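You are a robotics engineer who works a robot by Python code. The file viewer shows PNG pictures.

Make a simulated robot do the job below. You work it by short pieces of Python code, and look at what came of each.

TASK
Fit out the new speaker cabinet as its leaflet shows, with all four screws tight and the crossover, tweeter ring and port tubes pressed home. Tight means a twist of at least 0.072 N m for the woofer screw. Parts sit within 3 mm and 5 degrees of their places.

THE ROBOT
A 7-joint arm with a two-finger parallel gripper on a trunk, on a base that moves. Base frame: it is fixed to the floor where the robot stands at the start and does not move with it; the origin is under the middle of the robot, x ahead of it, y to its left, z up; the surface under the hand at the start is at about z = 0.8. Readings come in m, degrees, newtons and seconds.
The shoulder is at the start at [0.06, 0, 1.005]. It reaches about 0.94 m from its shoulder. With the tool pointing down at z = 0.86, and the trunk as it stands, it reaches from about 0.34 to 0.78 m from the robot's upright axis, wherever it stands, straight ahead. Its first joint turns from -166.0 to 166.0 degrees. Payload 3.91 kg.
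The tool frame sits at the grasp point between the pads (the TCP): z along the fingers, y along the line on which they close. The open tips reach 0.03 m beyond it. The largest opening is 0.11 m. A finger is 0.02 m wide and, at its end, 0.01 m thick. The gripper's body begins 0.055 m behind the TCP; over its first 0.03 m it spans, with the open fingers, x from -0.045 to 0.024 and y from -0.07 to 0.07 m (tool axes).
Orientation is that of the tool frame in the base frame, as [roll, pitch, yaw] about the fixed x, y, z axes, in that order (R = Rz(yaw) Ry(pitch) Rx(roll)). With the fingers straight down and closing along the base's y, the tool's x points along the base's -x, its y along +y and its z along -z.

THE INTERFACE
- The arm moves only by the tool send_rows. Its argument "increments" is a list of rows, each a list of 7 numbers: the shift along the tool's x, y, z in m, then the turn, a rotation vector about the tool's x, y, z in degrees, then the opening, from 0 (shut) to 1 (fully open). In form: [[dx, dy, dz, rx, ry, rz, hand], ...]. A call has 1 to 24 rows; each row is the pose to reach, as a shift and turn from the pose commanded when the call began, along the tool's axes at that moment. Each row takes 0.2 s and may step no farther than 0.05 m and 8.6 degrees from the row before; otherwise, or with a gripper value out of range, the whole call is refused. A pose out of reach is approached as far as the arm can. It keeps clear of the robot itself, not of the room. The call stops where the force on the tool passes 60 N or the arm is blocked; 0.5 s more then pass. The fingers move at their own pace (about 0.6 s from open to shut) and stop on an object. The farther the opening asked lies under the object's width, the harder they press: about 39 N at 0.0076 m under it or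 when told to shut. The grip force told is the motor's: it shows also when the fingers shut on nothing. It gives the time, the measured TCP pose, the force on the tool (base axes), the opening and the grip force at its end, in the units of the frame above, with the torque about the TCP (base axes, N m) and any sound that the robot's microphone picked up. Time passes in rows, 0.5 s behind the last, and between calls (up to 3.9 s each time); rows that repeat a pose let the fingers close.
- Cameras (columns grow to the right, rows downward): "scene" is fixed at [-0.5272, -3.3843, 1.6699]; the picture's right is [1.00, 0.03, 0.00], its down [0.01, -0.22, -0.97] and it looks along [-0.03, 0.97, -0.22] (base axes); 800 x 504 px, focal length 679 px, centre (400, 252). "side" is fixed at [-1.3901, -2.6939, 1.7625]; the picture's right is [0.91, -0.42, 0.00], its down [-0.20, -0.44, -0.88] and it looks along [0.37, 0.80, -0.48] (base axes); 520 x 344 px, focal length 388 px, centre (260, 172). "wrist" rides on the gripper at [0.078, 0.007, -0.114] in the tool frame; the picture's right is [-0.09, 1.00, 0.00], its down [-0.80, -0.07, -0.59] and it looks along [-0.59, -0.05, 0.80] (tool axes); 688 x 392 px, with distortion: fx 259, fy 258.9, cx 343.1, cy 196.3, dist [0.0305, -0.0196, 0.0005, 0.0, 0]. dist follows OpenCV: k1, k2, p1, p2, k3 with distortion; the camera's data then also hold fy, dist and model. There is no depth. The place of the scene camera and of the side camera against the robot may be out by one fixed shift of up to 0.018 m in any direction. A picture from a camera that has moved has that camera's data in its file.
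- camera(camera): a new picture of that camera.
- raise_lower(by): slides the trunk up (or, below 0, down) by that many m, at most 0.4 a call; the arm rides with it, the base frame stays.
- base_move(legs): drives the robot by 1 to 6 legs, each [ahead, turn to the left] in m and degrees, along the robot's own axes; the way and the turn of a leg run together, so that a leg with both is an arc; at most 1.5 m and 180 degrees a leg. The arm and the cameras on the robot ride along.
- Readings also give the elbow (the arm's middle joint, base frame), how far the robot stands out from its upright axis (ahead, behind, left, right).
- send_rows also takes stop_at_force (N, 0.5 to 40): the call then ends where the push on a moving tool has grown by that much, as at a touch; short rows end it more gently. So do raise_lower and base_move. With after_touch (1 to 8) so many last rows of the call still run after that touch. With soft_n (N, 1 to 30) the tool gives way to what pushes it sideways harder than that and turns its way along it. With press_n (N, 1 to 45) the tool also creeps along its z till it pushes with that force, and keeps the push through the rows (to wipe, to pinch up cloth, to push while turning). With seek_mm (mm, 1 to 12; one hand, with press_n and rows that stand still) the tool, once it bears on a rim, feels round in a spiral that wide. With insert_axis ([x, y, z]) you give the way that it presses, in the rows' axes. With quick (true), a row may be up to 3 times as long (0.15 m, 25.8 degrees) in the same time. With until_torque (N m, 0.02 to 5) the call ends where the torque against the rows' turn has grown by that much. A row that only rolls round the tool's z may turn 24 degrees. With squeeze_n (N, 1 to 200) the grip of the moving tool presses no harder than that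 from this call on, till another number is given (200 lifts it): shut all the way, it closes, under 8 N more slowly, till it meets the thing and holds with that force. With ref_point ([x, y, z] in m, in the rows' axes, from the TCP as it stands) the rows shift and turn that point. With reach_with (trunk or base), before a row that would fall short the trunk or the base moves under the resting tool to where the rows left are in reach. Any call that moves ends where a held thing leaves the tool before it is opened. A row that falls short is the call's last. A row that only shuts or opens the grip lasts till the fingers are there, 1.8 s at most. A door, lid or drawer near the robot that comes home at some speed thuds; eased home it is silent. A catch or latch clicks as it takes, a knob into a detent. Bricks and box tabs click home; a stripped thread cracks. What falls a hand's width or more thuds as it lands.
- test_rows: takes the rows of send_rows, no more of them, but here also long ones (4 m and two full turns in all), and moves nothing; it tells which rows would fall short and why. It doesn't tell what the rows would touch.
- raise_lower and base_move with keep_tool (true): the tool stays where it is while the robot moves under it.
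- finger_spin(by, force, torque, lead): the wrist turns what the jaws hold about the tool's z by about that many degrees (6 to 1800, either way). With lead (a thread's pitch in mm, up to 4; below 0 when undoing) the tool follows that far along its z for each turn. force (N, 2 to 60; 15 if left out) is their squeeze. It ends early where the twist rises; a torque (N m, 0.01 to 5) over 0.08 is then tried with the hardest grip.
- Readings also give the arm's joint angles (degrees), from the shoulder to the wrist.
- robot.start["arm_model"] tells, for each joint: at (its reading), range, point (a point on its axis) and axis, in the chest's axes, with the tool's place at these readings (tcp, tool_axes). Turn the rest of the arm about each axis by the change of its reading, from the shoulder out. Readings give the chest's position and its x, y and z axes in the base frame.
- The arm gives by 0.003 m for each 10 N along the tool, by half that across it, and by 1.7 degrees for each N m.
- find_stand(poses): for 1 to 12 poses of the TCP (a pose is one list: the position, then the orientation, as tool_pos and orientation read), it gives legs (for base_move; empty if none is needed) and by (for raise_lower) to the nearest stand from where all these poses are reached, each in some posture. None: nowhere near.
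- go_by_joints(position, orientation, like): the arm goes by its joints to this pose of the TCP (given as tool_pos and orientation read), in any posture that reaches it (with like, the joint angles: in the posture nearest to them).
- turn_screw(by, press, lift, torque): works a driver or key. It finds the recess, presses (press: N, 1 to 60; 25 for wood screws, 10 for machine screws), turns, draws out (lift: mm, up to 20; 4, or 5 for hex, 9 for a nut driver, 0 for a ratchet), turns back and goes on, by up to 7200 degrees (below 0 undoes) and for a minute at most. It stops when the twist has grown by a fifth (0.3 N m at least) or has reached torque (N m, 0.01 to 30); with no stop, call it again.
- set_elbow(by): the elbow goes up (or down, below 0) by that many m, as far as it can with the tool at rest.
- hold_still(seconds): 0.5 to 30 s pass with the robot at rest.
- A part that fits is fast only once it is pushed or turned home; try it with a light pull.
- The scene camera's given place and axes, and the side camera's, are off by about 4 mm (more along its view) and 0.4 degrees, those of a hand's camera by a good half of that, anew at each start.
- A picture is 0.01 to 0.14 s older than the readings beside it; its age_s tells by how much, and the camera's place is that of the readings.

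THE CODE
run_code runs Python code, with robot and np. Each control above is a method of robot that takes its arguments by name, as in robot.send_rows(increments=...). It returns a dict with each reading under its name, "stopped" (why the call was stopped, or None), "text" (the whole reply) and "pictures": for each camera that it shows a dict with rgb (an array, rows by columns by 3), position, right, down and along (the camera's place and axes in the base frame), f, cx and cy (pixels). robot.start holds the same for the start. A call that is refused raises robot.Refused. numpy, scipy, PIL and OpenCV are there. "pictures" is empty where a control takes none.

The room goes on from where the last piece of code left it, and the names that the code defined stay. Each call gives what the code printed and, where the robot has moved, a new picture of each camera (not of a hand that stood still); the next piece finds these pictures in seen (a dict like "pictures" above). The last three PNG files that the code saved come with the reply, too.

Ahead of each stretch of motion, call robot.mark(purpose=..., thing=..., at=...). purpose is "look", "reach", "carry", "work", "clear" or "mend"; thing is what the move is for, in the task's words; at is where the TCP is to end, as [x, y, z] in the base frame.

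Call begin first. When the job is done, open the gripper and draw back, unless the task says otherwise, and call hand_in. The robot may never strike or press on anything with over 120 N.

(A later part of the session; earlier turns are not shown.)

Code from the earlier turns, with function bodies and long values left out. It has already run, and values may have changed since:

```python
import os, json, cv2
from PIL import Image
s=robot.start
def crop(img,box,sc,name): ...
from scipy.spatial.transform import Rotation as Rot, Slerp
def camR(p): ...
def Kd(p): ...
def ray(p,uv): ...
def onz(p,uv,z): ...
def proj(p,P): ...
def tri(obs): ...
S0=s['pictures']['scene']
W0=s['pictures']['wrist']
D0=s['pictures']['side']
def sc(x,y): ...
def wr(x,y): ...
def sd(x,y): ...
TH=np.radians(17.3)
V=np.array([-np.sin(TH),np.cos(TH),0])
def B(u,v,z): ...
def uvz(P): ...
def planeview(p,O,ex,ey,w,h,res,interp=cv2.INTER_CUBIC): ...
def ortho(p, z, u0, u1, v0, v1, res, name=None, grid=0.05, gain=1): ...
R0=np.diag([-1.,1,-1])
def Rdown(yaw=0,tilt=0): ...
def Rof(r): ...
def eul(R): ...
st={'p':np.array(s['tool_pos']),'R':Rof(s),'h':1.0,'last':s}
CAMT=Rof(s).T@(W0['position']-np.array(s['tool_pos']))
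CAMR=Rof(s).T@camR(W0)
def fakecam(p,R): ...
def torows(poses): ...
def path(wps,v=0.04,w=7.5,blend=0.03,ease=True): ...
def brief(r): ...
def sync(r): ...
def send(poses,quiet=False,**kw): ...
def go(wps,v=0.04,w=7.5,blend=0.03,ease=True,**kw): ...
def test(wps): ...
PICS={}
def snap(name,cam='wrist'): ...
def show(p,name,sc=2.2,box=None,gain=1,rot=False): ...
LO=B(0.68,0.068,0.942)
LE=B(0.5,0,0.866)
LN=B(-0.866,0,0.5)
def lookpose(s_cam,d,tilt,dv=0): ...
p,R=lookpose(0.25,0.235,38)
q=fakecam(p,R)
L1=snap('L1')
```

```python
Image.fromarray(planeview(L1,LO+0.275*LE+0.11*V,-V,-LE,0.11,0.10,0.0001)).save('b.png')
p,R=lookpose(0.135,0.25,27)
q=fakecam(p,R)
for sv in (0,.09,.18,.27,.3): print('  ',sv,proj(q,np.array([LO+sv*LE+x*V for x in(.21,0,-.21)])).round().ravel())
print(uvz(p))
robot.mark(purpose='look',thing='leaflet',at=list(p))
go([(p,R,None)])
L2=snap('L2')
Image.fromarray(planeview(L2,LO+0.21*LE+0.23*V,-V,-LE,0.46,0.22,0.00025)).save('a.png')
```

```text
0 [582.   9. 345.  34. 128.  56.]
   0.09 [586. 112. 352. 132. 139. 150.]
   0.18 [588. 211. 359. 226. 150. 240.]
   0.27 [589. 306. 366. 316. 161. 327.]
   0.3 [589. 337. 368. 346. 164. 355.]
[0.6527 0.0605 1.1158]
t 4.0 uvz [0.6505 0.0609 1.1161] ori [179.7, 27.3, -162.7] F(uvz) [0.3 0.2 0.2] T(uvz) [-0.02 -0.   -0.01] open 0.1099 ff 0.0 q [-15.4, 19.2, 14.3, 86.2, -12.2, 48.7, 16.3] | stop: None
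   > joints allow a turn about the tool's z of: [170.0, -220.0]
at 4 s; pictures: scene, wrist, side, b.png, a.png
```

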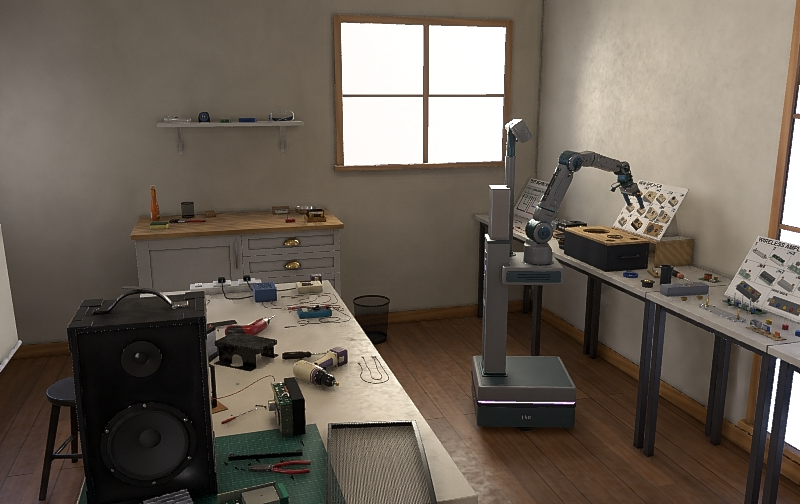

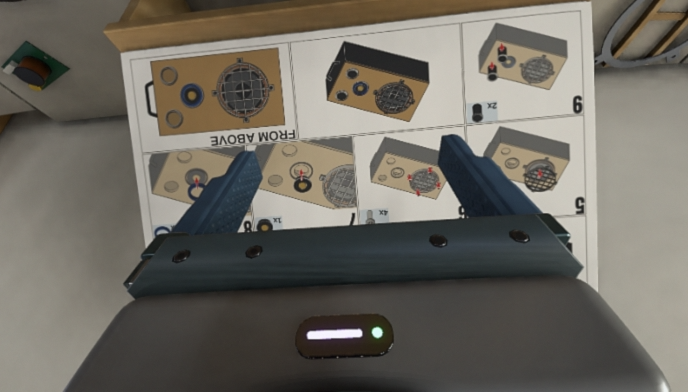

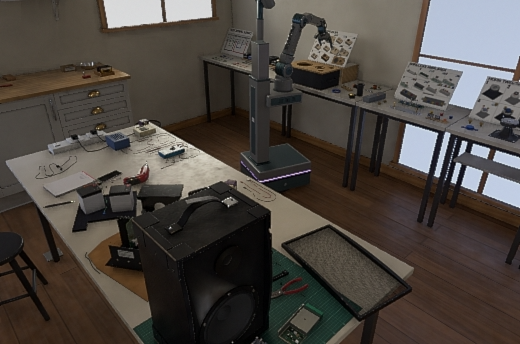

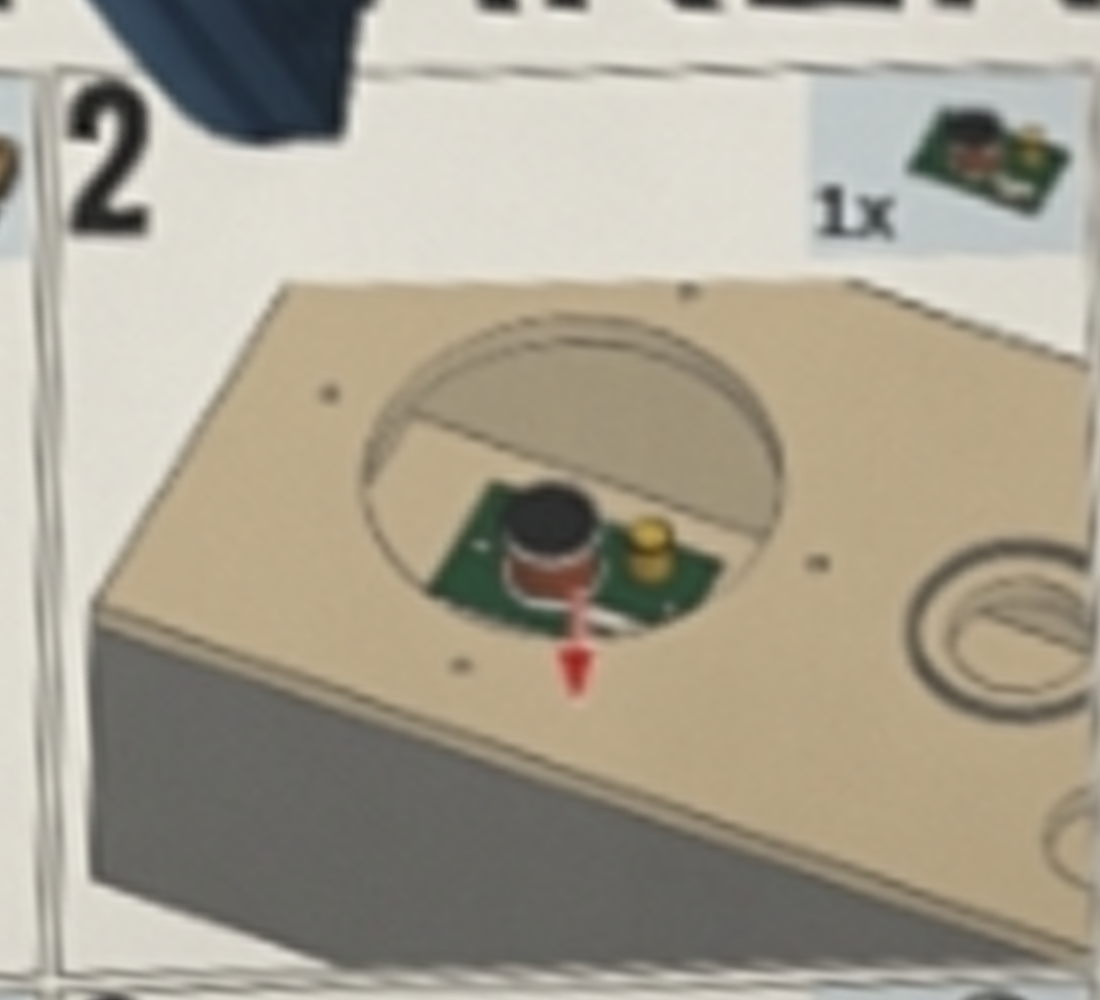

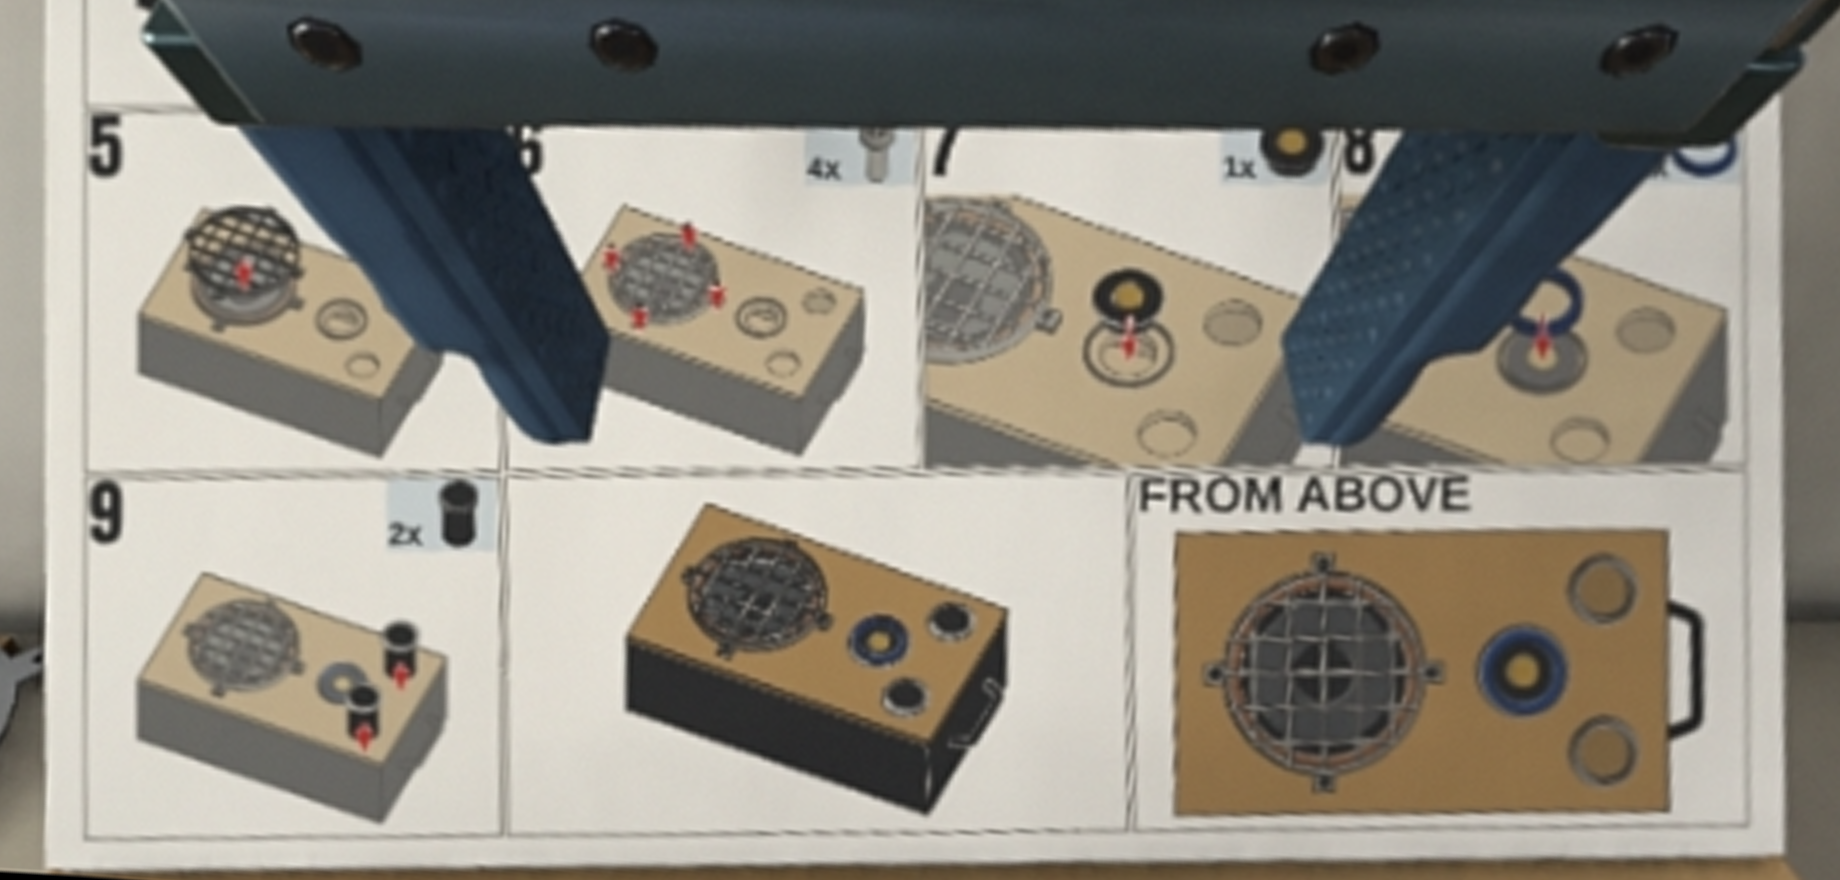

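```python
ortho(L2,0.802,0.6,0.9,-0.5,-0.2,0.0003,'a.png',0.05,gain=1.6)
show(W0,'b.png',10,(420,20,520,100),gain=1.5)
crop(S0['rgb'],(610,235,740,305),10,'c.png')
print(uvz(tri([(S0,sc(833,658)),(L2,(31,73))])[0]))
```

```text
[ 0.7697 -0.4163  0.8244]
at 4 s; pictures: a.png, b.png, c.png
```

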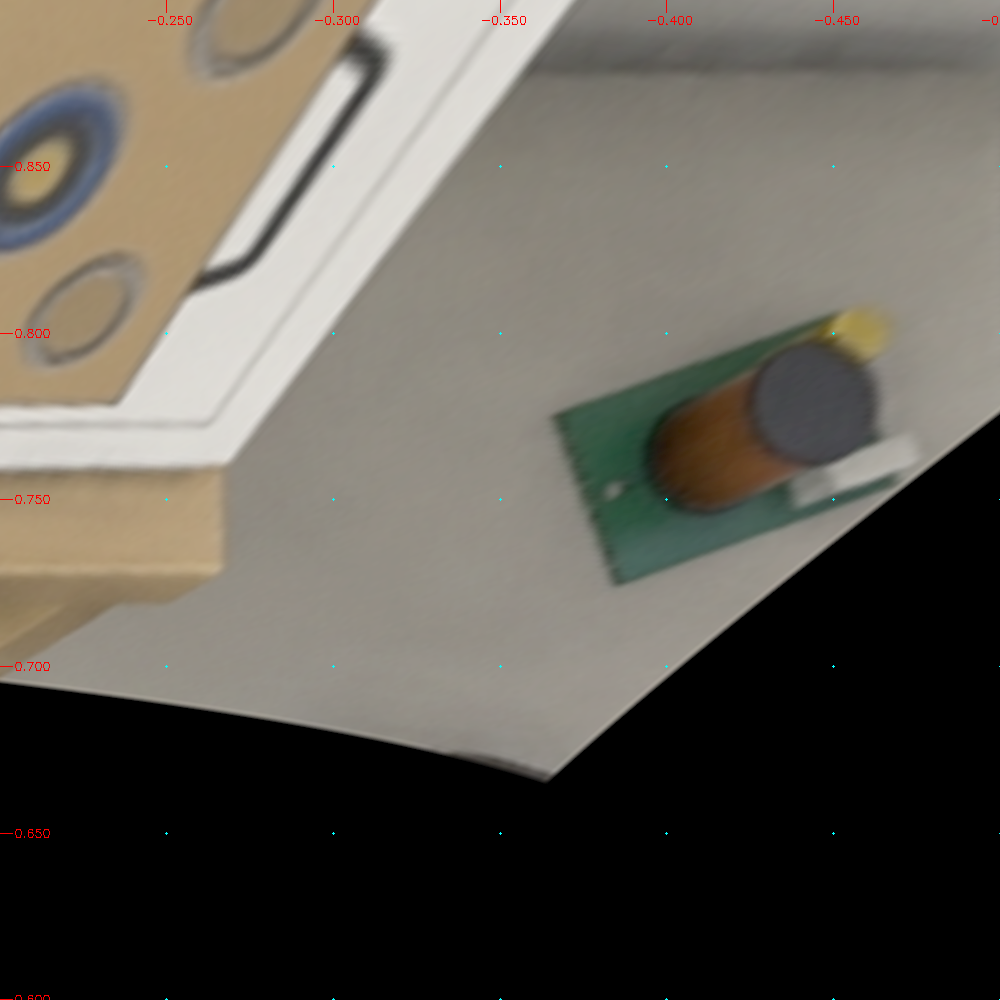

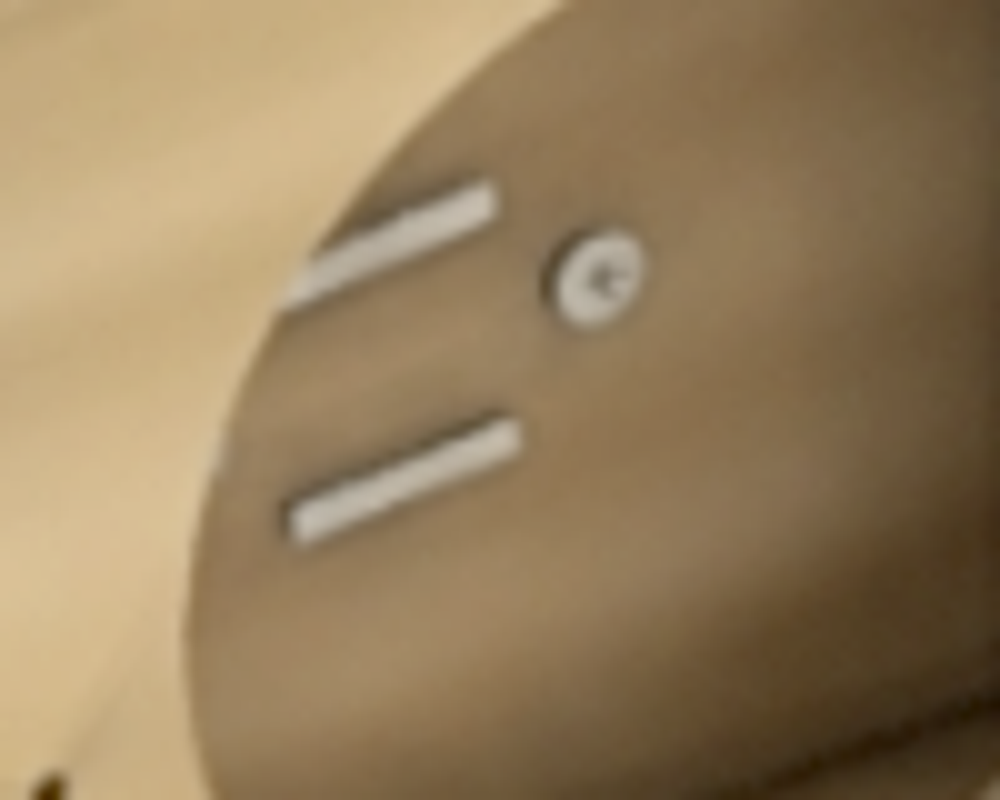

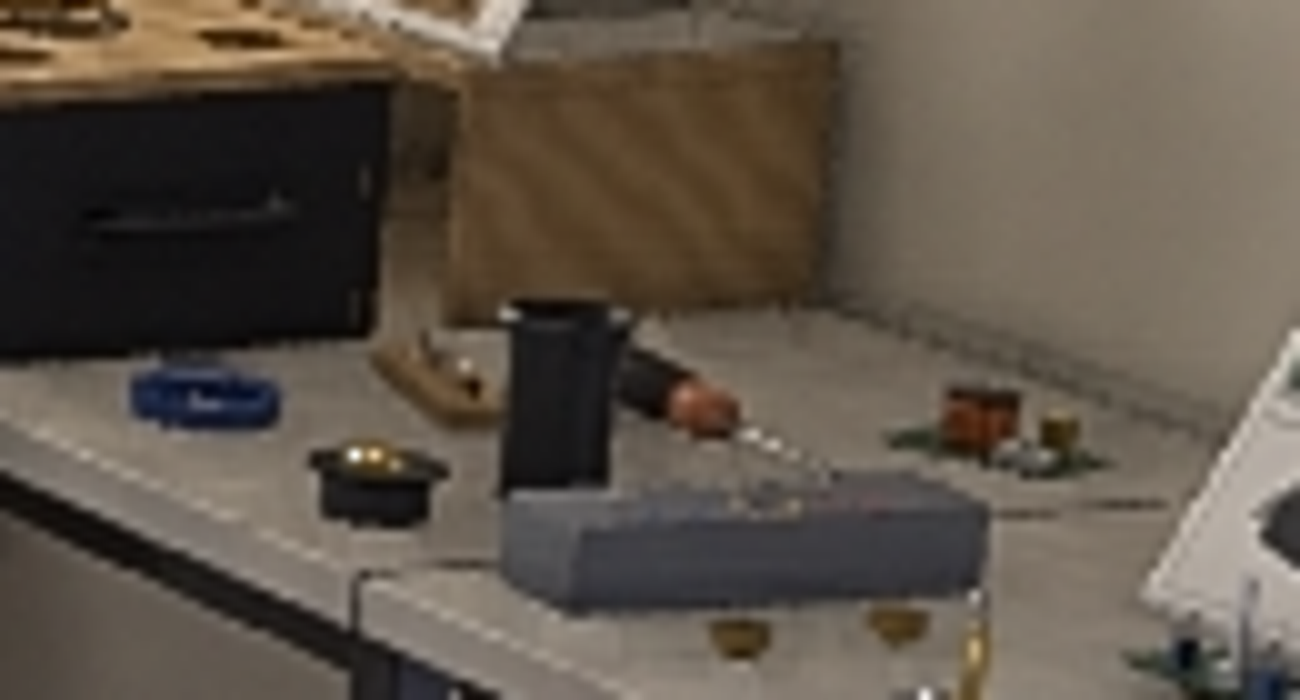

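```python
TC=fakecam(np.zeros(3),np.eye(3))
for uv in [(158,234),(548,213),(125,287),(583,266),(134,296),(572,275),(168,233),(540,214),(243,151),(254,152),(442,136),(452,134),(262,178),(438,166)]:
    print(uv,[onz(TC,uv,z).round(4).tolist() for z in((-0.055,-0.065,-0.075) if uv[1]>200 else (0.03,))])
show(L1,'a.png',3,(90,110,620,392),gain=1.6)
sc1=robot.camera(camera='scene')['pictures']['scene']
crop((255*(S0['rgb']/255.)**.7).astype('u1'),(575,125,635,200),14,'b.png')
crop((255*(D0['rgb']/255.)**.6).astype('u1'),(295,0,340,45),20,'c.png')
```

```text
(158, 234) [[0.0227, -0.0577, -0.055], [0.0317, -0.047, -0.065], [0.0407, -0.0363, -0.075]]
(548, 213) [[0.0207, 0.0649, -0.055], [0.03, 0.0555, -0.065], [0.0394, 0.046, -0.075]]
(125, 287) [[-0.0036, -0.0849, -0.055], [0.0097, -0.0697, -0.065], [0.023, -0.0546, -0.075]]
(583, 266) [[-0.0063, 0.0868, -0.055], [0.0075, 0.0737, -0.065], [0.0212, 0.0607, -0.075]]
(134, 296) [[-0.0097, -0.0848, -0.055], [0.0046, -0.0697, -0.065], [0.0189, -0.0545, -0.075]]
(572, 275) [[-0.0113, 0.085, -0.055], [0.0033, 0.0723, -0.065], [0.0179, 0.0596, -0.075]]
(168, 233) [[0.0229, -0.0542, -0.055], [0.0318, -0.0441, -0.065], [0.0408, -0.034, -0.075]]
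(540, 214) [[0.0205, 0.0626, -0.055], [0.0299, 0.0536, -0.065], [0.0392, 0.0445, -0.075]]
(243, 151) [[0.01, -0.0607, 0.03]]
(254, 152) [[0.0088, -0.0541, 0.03]]
(442, 136) [[0.0091, 0.0605, 0.03]]
(452, 134) [[0.0098, 0.0662, 0.03]]
(262, 178) [[-0.0103, -0.0545, 0.03]]
(438, 166) [[-0.0115, 0.0608, 0.03]]
at 4 s; pictures: a.png, b.png, c.png
```

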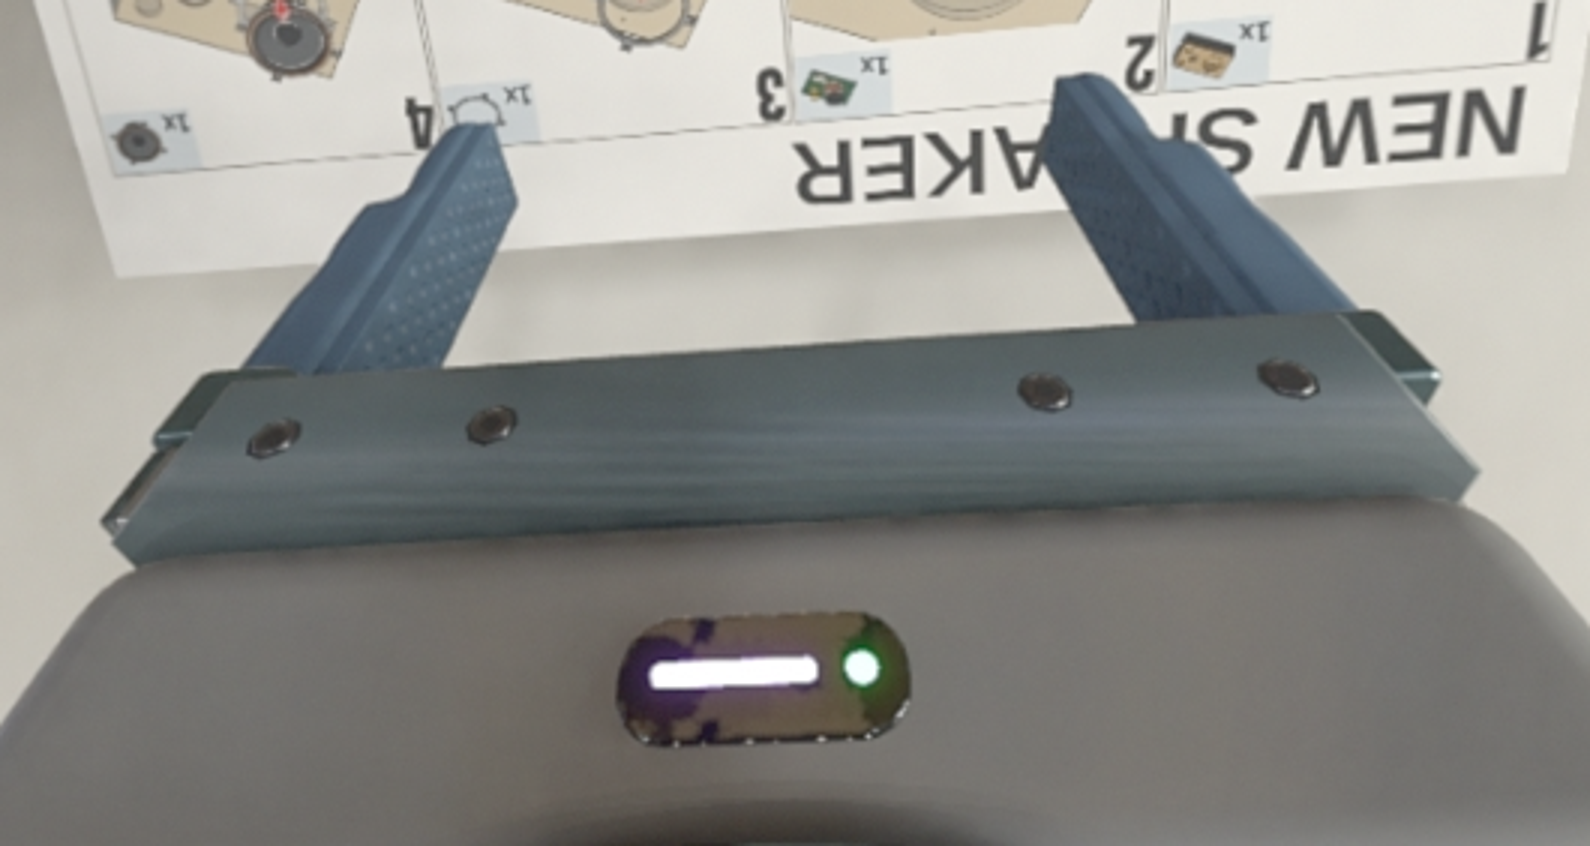

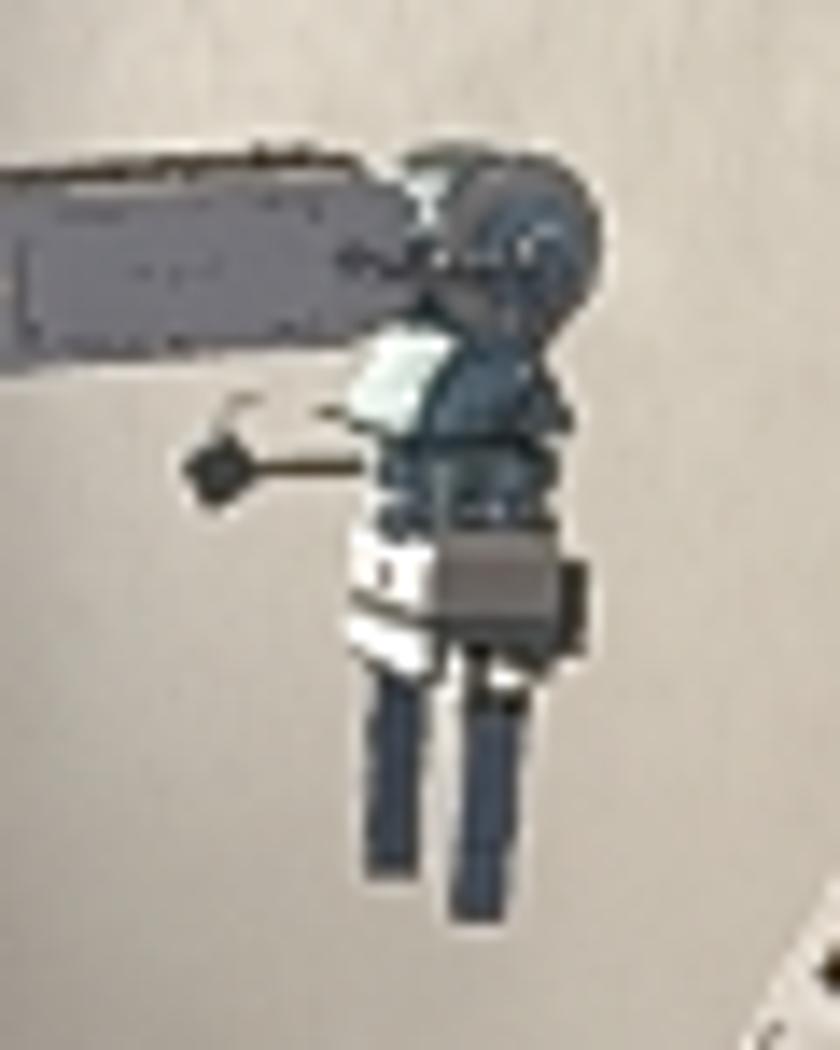

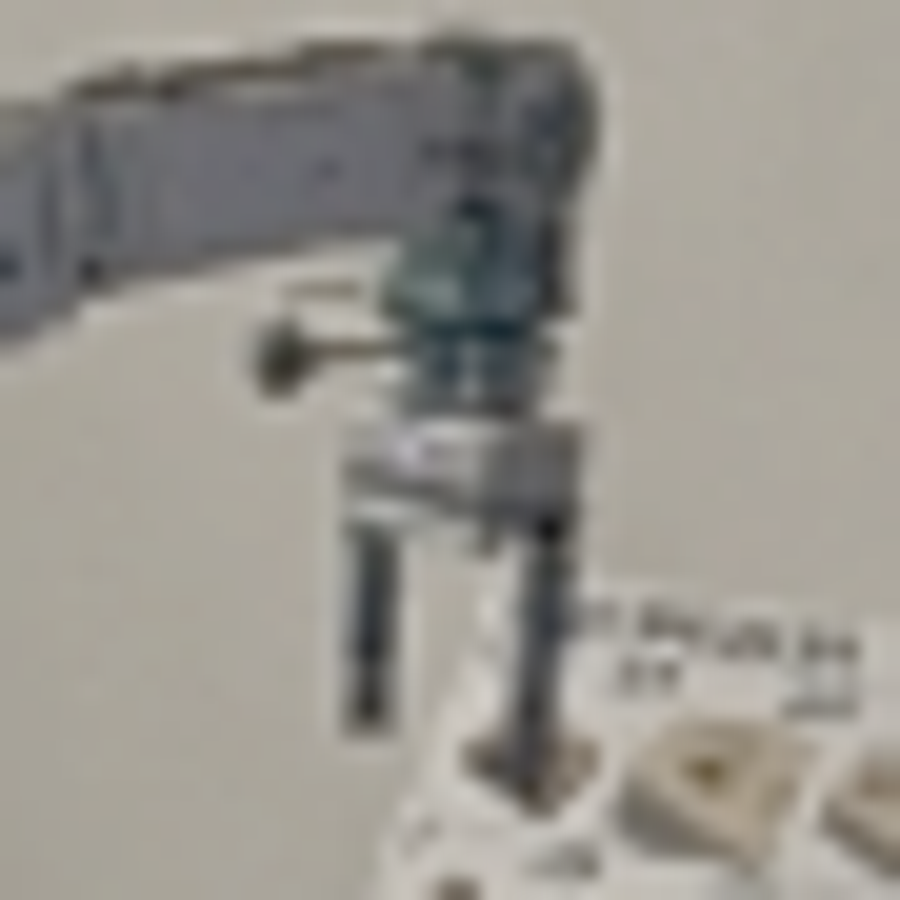

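```python
im=(255*(S0['rgb']/255.)**.55).astype('u1').copy()
def drawpoly(im,p,pts,col,closed=True,scl=1,off=(0,0)):
    uv=(proj(p,np.array(pts))-off+.5)*scl-.5
    cv2.polylines(im,[np.round(uv*16).astype(np.int32)],closed,col,1,cv2.LINE_AA,4)
big=cv2.resize(im[200:490,440:740],None,fx=4,fy=4,interpolation=cv2.INTER_CUBIC)
for u in np.arange(0.0,0.95,0.2): drawpoly(big,S0,[B(u,-0.8,0),B(u,1.0,0)],(0,255,255),False,4,(440,200))
for v in np.arange(-0.8,1.05,0.2): drawpoly(big,S0,[B(0,v,0),B(0.8,v,0)],(255,255,0) if abs(v)>.01 else (255,0,0),False,4,(440,200))
drawpoly(big,S0,[[-.11,-.12,.78],[.18,-.12,.78],[.18,.12,.78],[-.11,.12,.78]],(255,0,255),True,4,(440,200))
Image.fromarray(big).save('a.png')
for uv in [(637,447),(649,461),(589,357),(534,355),(712,444)]: print(uv,uvz(onz(S0,uv,0)))
```

```text
(637, 447) [ 0.4154 -0.4797  0.    ]
(649, 461) [ 0.3918 -0.6085  0.    ]
(589, 357) [0.8112 0.627  0.    ]
(534, 355) [0.4795 0.7562 0.    ]
(712, 444) [ 0.7885 -0.5534  0.    ]
at 4 s; pictures: a.png
```

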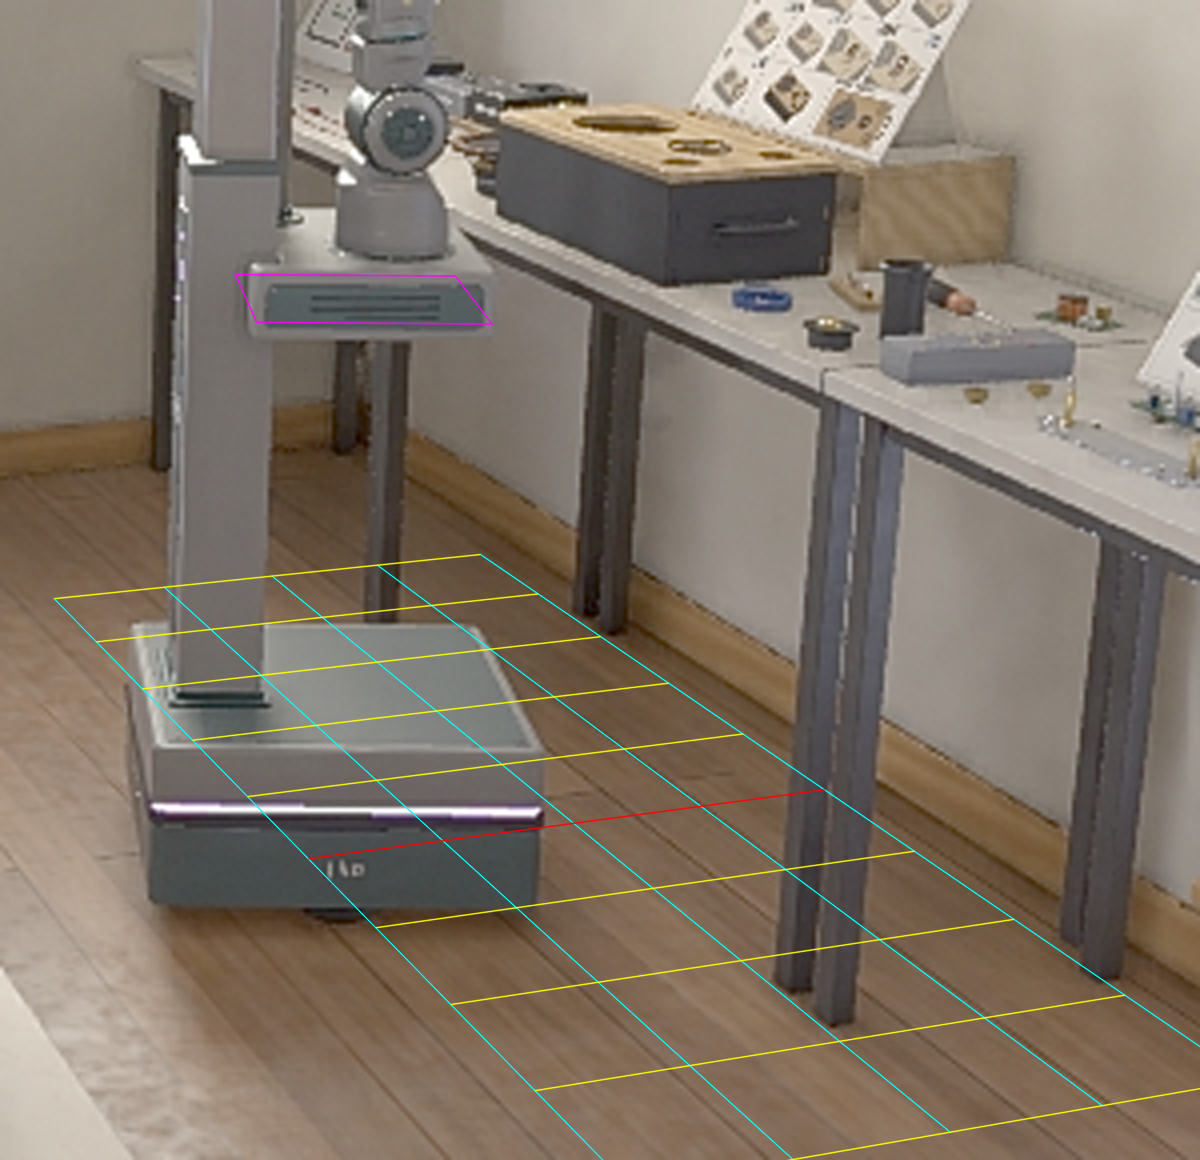

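```python
R=Rdown(-75,-10); p=B(0.475,0.22,1.17)-R@CAMT
print(uvz(p))
robot.mark(purpose='look',thing='crossover pegs in the cabinet',at=list(p))
go([(p,R,0.6)])
C1=snap('C1')
show(C1,'a.png',2.4,gain=1.3)
```

```text
[0.4823 0.1638 1.0424]
t 7.1 uvz [0.485  0.1656 1.0428] ori [-179.7, -10.1, 122.4] F(uvz) [-1.  -0.1  0.3] T(uvz) [-0.03  0.04  0.02] open 0.0661 ff 0.1 q [-28.9, 14.5, 8.5, 101.5, 8.9, 63.9, 90.7] | stop: None
   > joints allow a turn about the tool's z of: [80.0, -330.0]
at 7 s; pictures: scene, wrist, side, a.png
```

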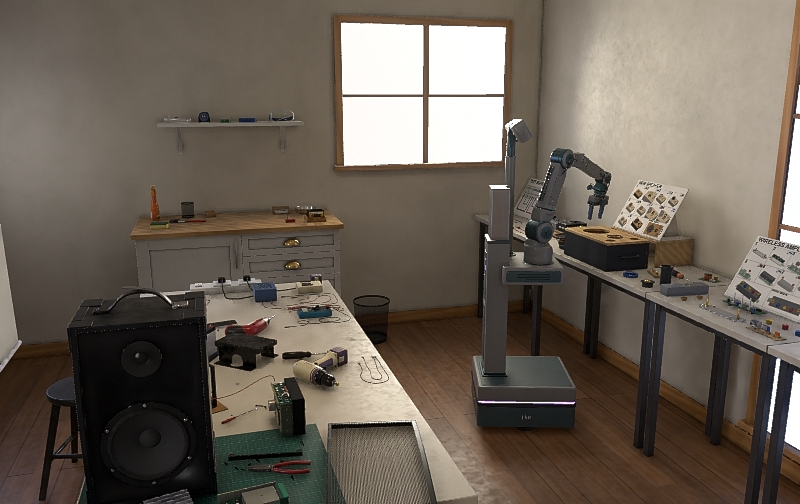

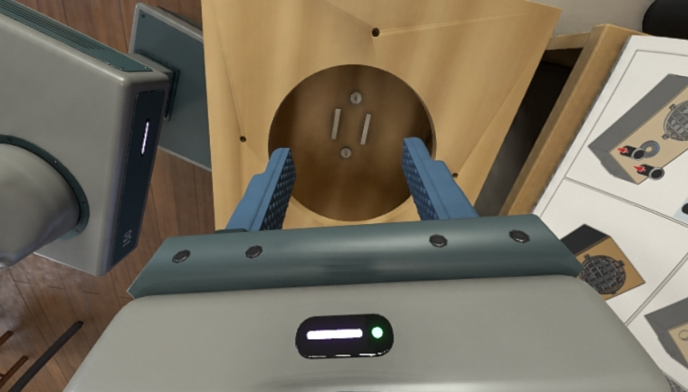

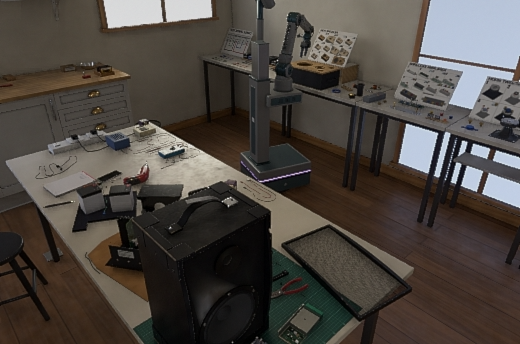

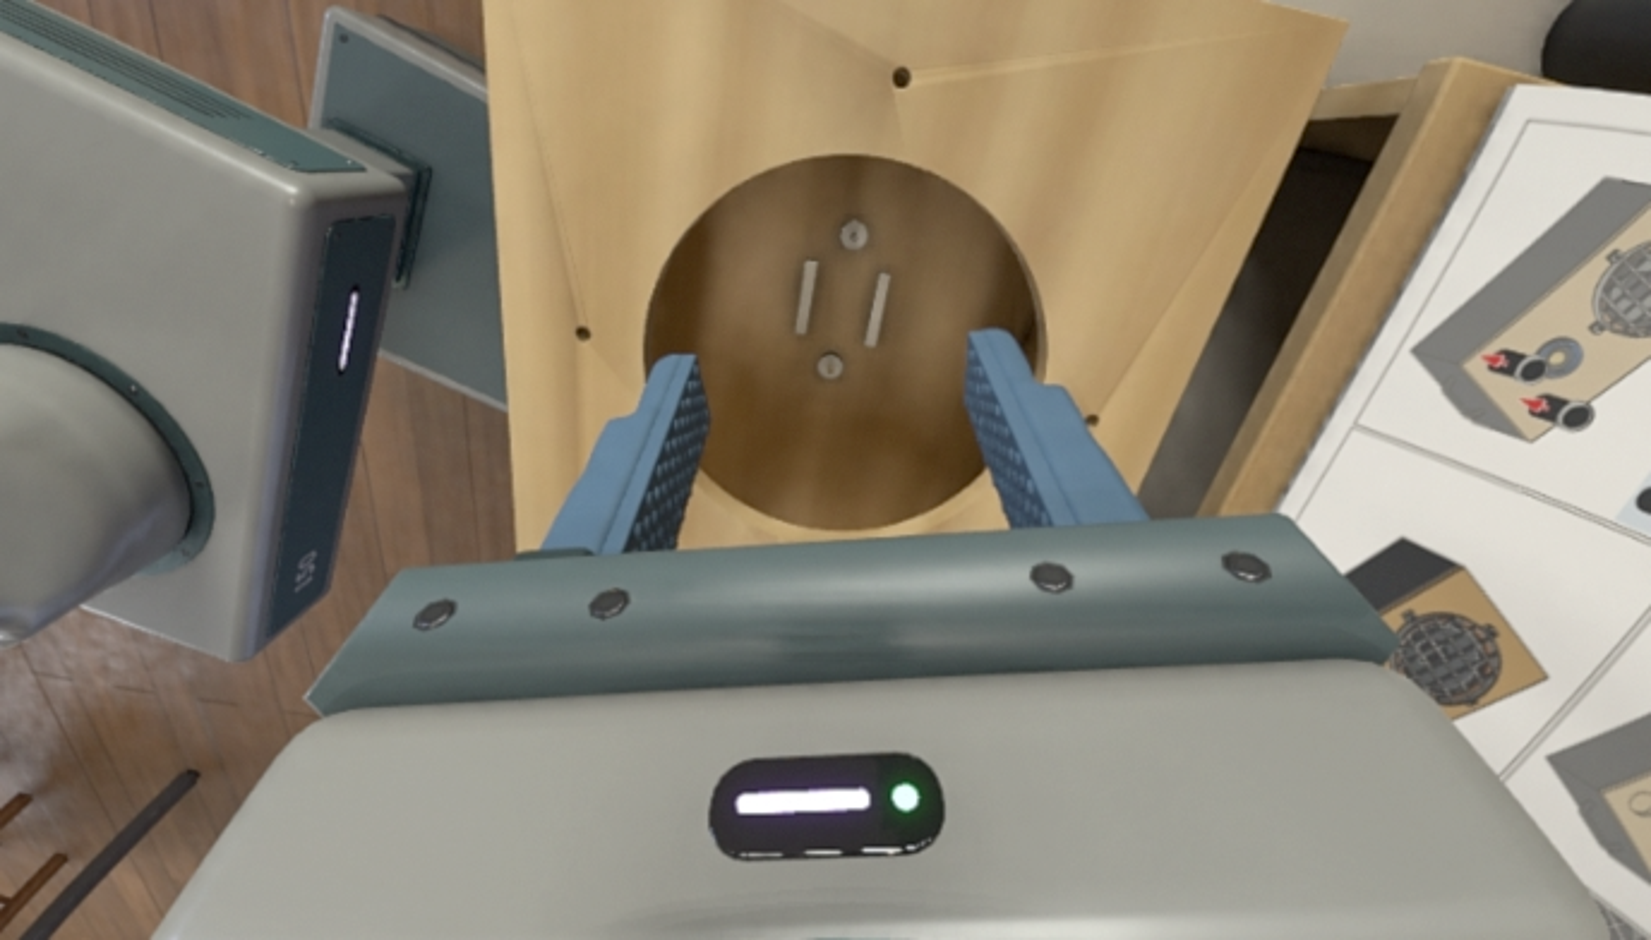

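```python
def blob(p,uv,r=5,dark=True,ch=None):
    g=p['rgb'].astype(float); g=g.mean(2) if ch is None else g[...,ch]
    x,y=uv
    for _ in range(4):
        xi,yi=int(round(x)),int(round(y));R_=int(r+2)
        yy,xx=np.mgrid[max(0,yi-R_):yi+R_+1,max(0,xi-R_):xi+R_+1]
        w=g[yy,xx];d=np.hypot(xx-x,yy-y)
        bg=np.median(w[(d>r)&(d<r+2)])
        a=(bg-w) if dark else (w-bg)
        a=np.where(d<=r,a,0);a=np.clip((a/a.max()-.25)/.4,0,1)
        x,y=(a*xx).sum()/a.sum(),(a*yy).sum()/a.sum()
    return np.array([x,y])
W0['tool']=(np.array(s['tool_pos']),Rof(s));PICS['W0']=W0
OBS={}
def ob(name,pic,uv): OBS.setdefault(name,{})[pic]=np.array(uv,float)
ob('hL','W0',blob(W0,wr(1359,101),4));ob('hL','C1',blob(C1,wr(901,77),6))
ob('hF','W0',blob(W0,wr(1190,313),4));ob('hF','C1',blob(C1,wr(1093,420),4))
ob('hR','W0',blob(W0,wr(1019,238),4));ob('hN','C1',blob(C1,wr(583,332),5))
ob('pegL','W0',(420+599/10-.45,20+278/10-.45));ob('pegL','C1',wr(853,235));ob('pegR','C1',wr(830,366))
ob('cFL','W0',wr(1407,277));ob('cFL','C1',wr(1349,19))
for k,o in OBS.items():
    if len(o)>1:
        X,res=tri([(PICS[n],uv) for n,uv in o.items()]);print(k,uvz(X),res)
for k,o in OBS.items():
    for n,uv in o.items(): print(k,n,uv,uvz(onz(PICS[n],uv,0.94 if k[0]!='p' else 0.815)))
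show(C1,'a.png',12,(310,80,400,170),gain=1.5)
ortho(C1,0.815,0.43,0.56,0.09,0.22,0.00013,'b.png',0.02,gain=1.5);
```

```text
hL [0.4897 0.2447 0.9537] [array([-0.9,  1.6]), array([-2. , -2.1])]
hF [0.5829 0.1524 0.9548] [array([0.1, 0.9]), array([-1.5, -0.7])]
pegL [0.49   0.1874 0.8235] [array([-0.4,  1.1]), array([-1.1, -0.9])]
cFL [0.6058 0.2775 0.9607] [array([0.1, 0.8]), array([-1.9, -0.4])]
hL W0 [566.0123  41.9118] [0.4932 0.2545 0.94  ]
hL C1 [375.0692  31.8719] [0.4923 0.2453 0.94  ]
hF W0 [495.7083 130.1833] [0.5903 0.1584 0.94  ]
hF C1 [454.1603 174.8221] [0.5918 0.1473 0.94  ]
hR W0 [424.5466  98.7462] [0.4947 0.0606 0.94  ]
hN C1 [242.4131 138.4736] [0.3942 0.1456 0.94  ]
pegL W0 [479.45  47.35] [0.4908 0.1914 0.815 ]
pegL C1 [355.1167  97.6167] [0.4918 0.1858 0.815 ]
pegR C1 [345.5333 152.2   ] [0.4929 0.1128 0.815 ]
cFL W0 [585.95   115.1167] [0.6185 0.2924 0.94  ]
cFL C1 [561.7833   7.6167] [0.6199 0.2833 0.94  ]
at 7 s; pictures: a.png, b.png
```

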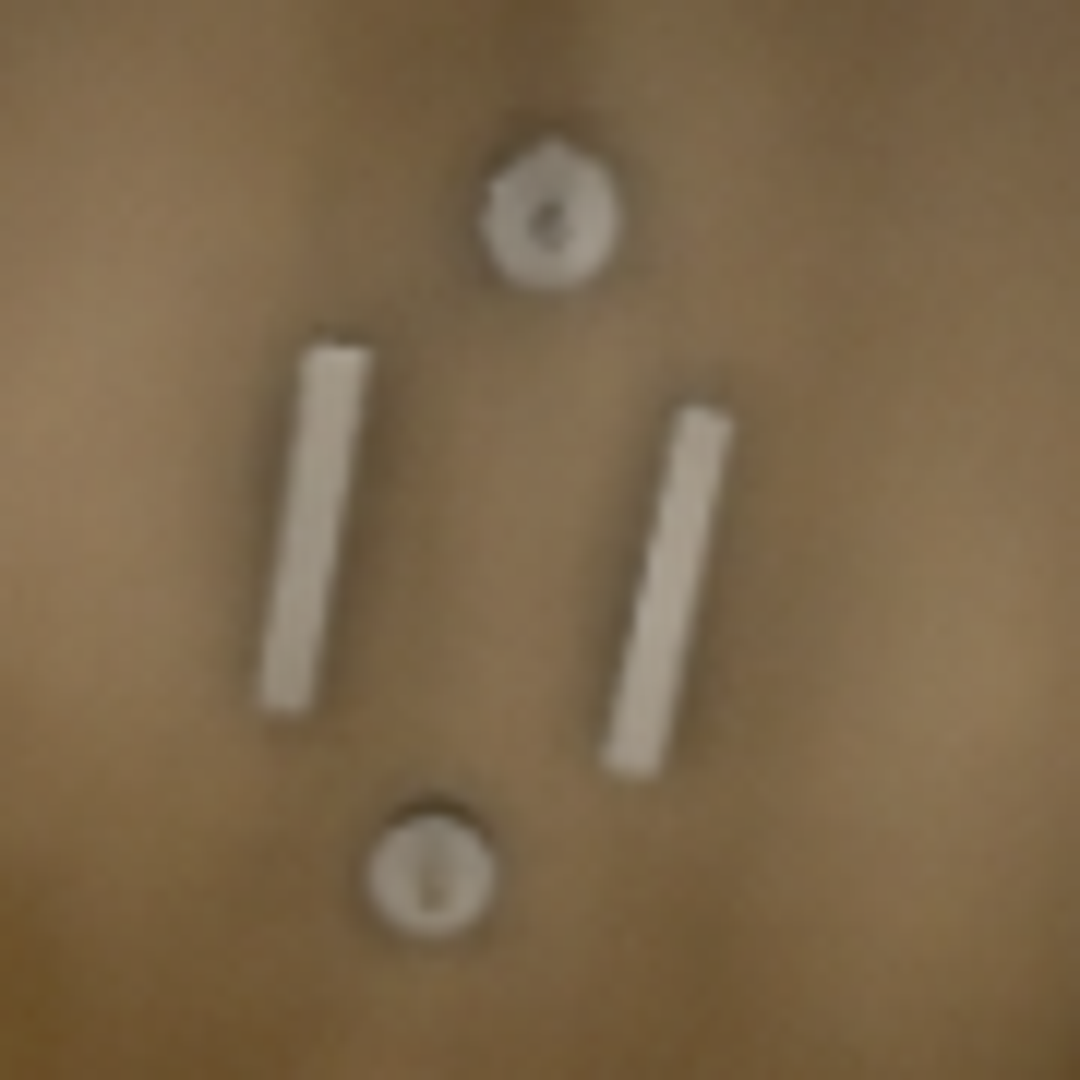

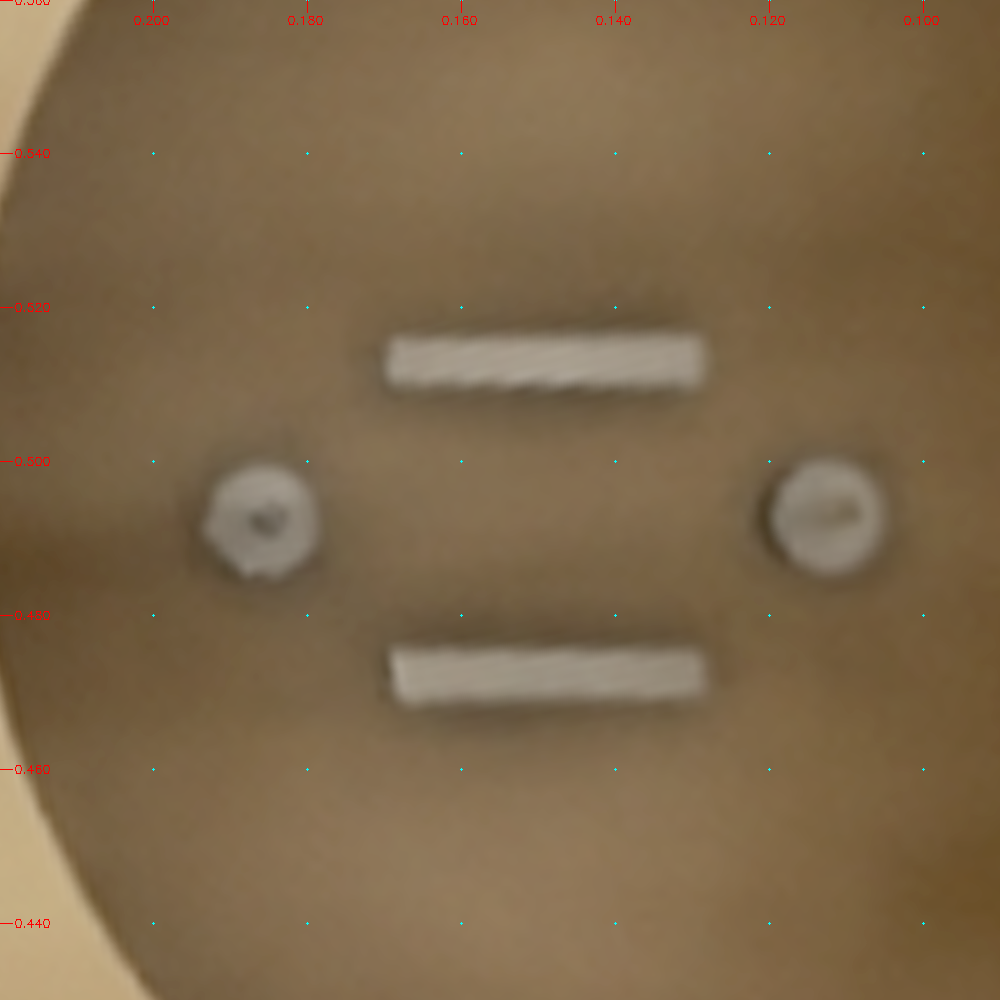

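```python
rr=robot.camera(camera='wrist');print({k:v for k,v in rr.items() if k not in('pictures',)})
print(C1['position'],C1['tool'][0]+C1['tool'][1]@CAMT)
def zoom(p,c,r=20,sc=12,gain=1,marks=(),tick=5):
    x0,y0=int(round(c[0]))-r,int(round(c[1]))-r
    im=p['rgb']
    if gain!=1: im=(255*(im/255.)**(1/gain)).astype('u1')
    M=np.array([[sc,0,-x0*sc],[0,sc,-y0*sc]],float)
    o=cv2.warpAffine(im,M,(2*r*sc,2*r*sc),flags=cv2.INTER_CUBIC)
    for k in range(0,2*r):
        if (x0+k)%tick==0: cv2.line(o,(k*sc,0),(k*sc,6),(255,0,0),1);cv2.putText(o,str(x0+k),(k*sc-12,18),0,.38,(255,0,0),1)
        if (y0+k)%tick==0: cv2.line(o,(0,k*sc),(6,k*sc),(255,0,0),1);cv2.putText(o,str(y0+k),(8,k*sc+4),0,.38,(255,0,0),1)
    for m in marks:
        cv2.drawMarker(o,(int(round((m[0]-x0)*sc)),int(round((m[1]-y0)*sc))),(0,255,0),cv2.MARKER_CROSS,9,1)
    return o
def sheet(ims,name,n=3):
    h=max(i.shape[0] for i in ims);w=max(i.shape[1] for i in ims)
    rows=int(np.ceil(len(ims)/n));o=np.zeros((rows*(h+4),min(n,len(ims))*(w+4),3),'u1')
    for k,i in enumerate(ims): o[k//n*(h+4):k//n*(h+4)+i.shape[0],k%n*(w+4):k%n*(w+4)+i.shape[1]]=i
    Image.fromarray(o).save(name)
def tipm(o): return [proj(TC,[x,sg*o/2,0.03]) for x in(.01,-.01) for sg in(1,-1)]
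sheet([zoom(L1,(250,168),25,14,1.5,tipm(.1099)),zoom(L1,(448,153),25,14,1.5,tipm(.1099)),zoom(C1,(285,165),25,14,1.5,tipm(.0661)),zoom(C1,(410,153),25,14,1.5,tipm(.0661))],'a.png',2)
```

```text
{'stopped': None, 'text': 'taken', 'taken': ''}
[0.3905 0.3514 1.1701] [0.3906 0.3539 1.1705]
at 7 s; pictures: a.png
```

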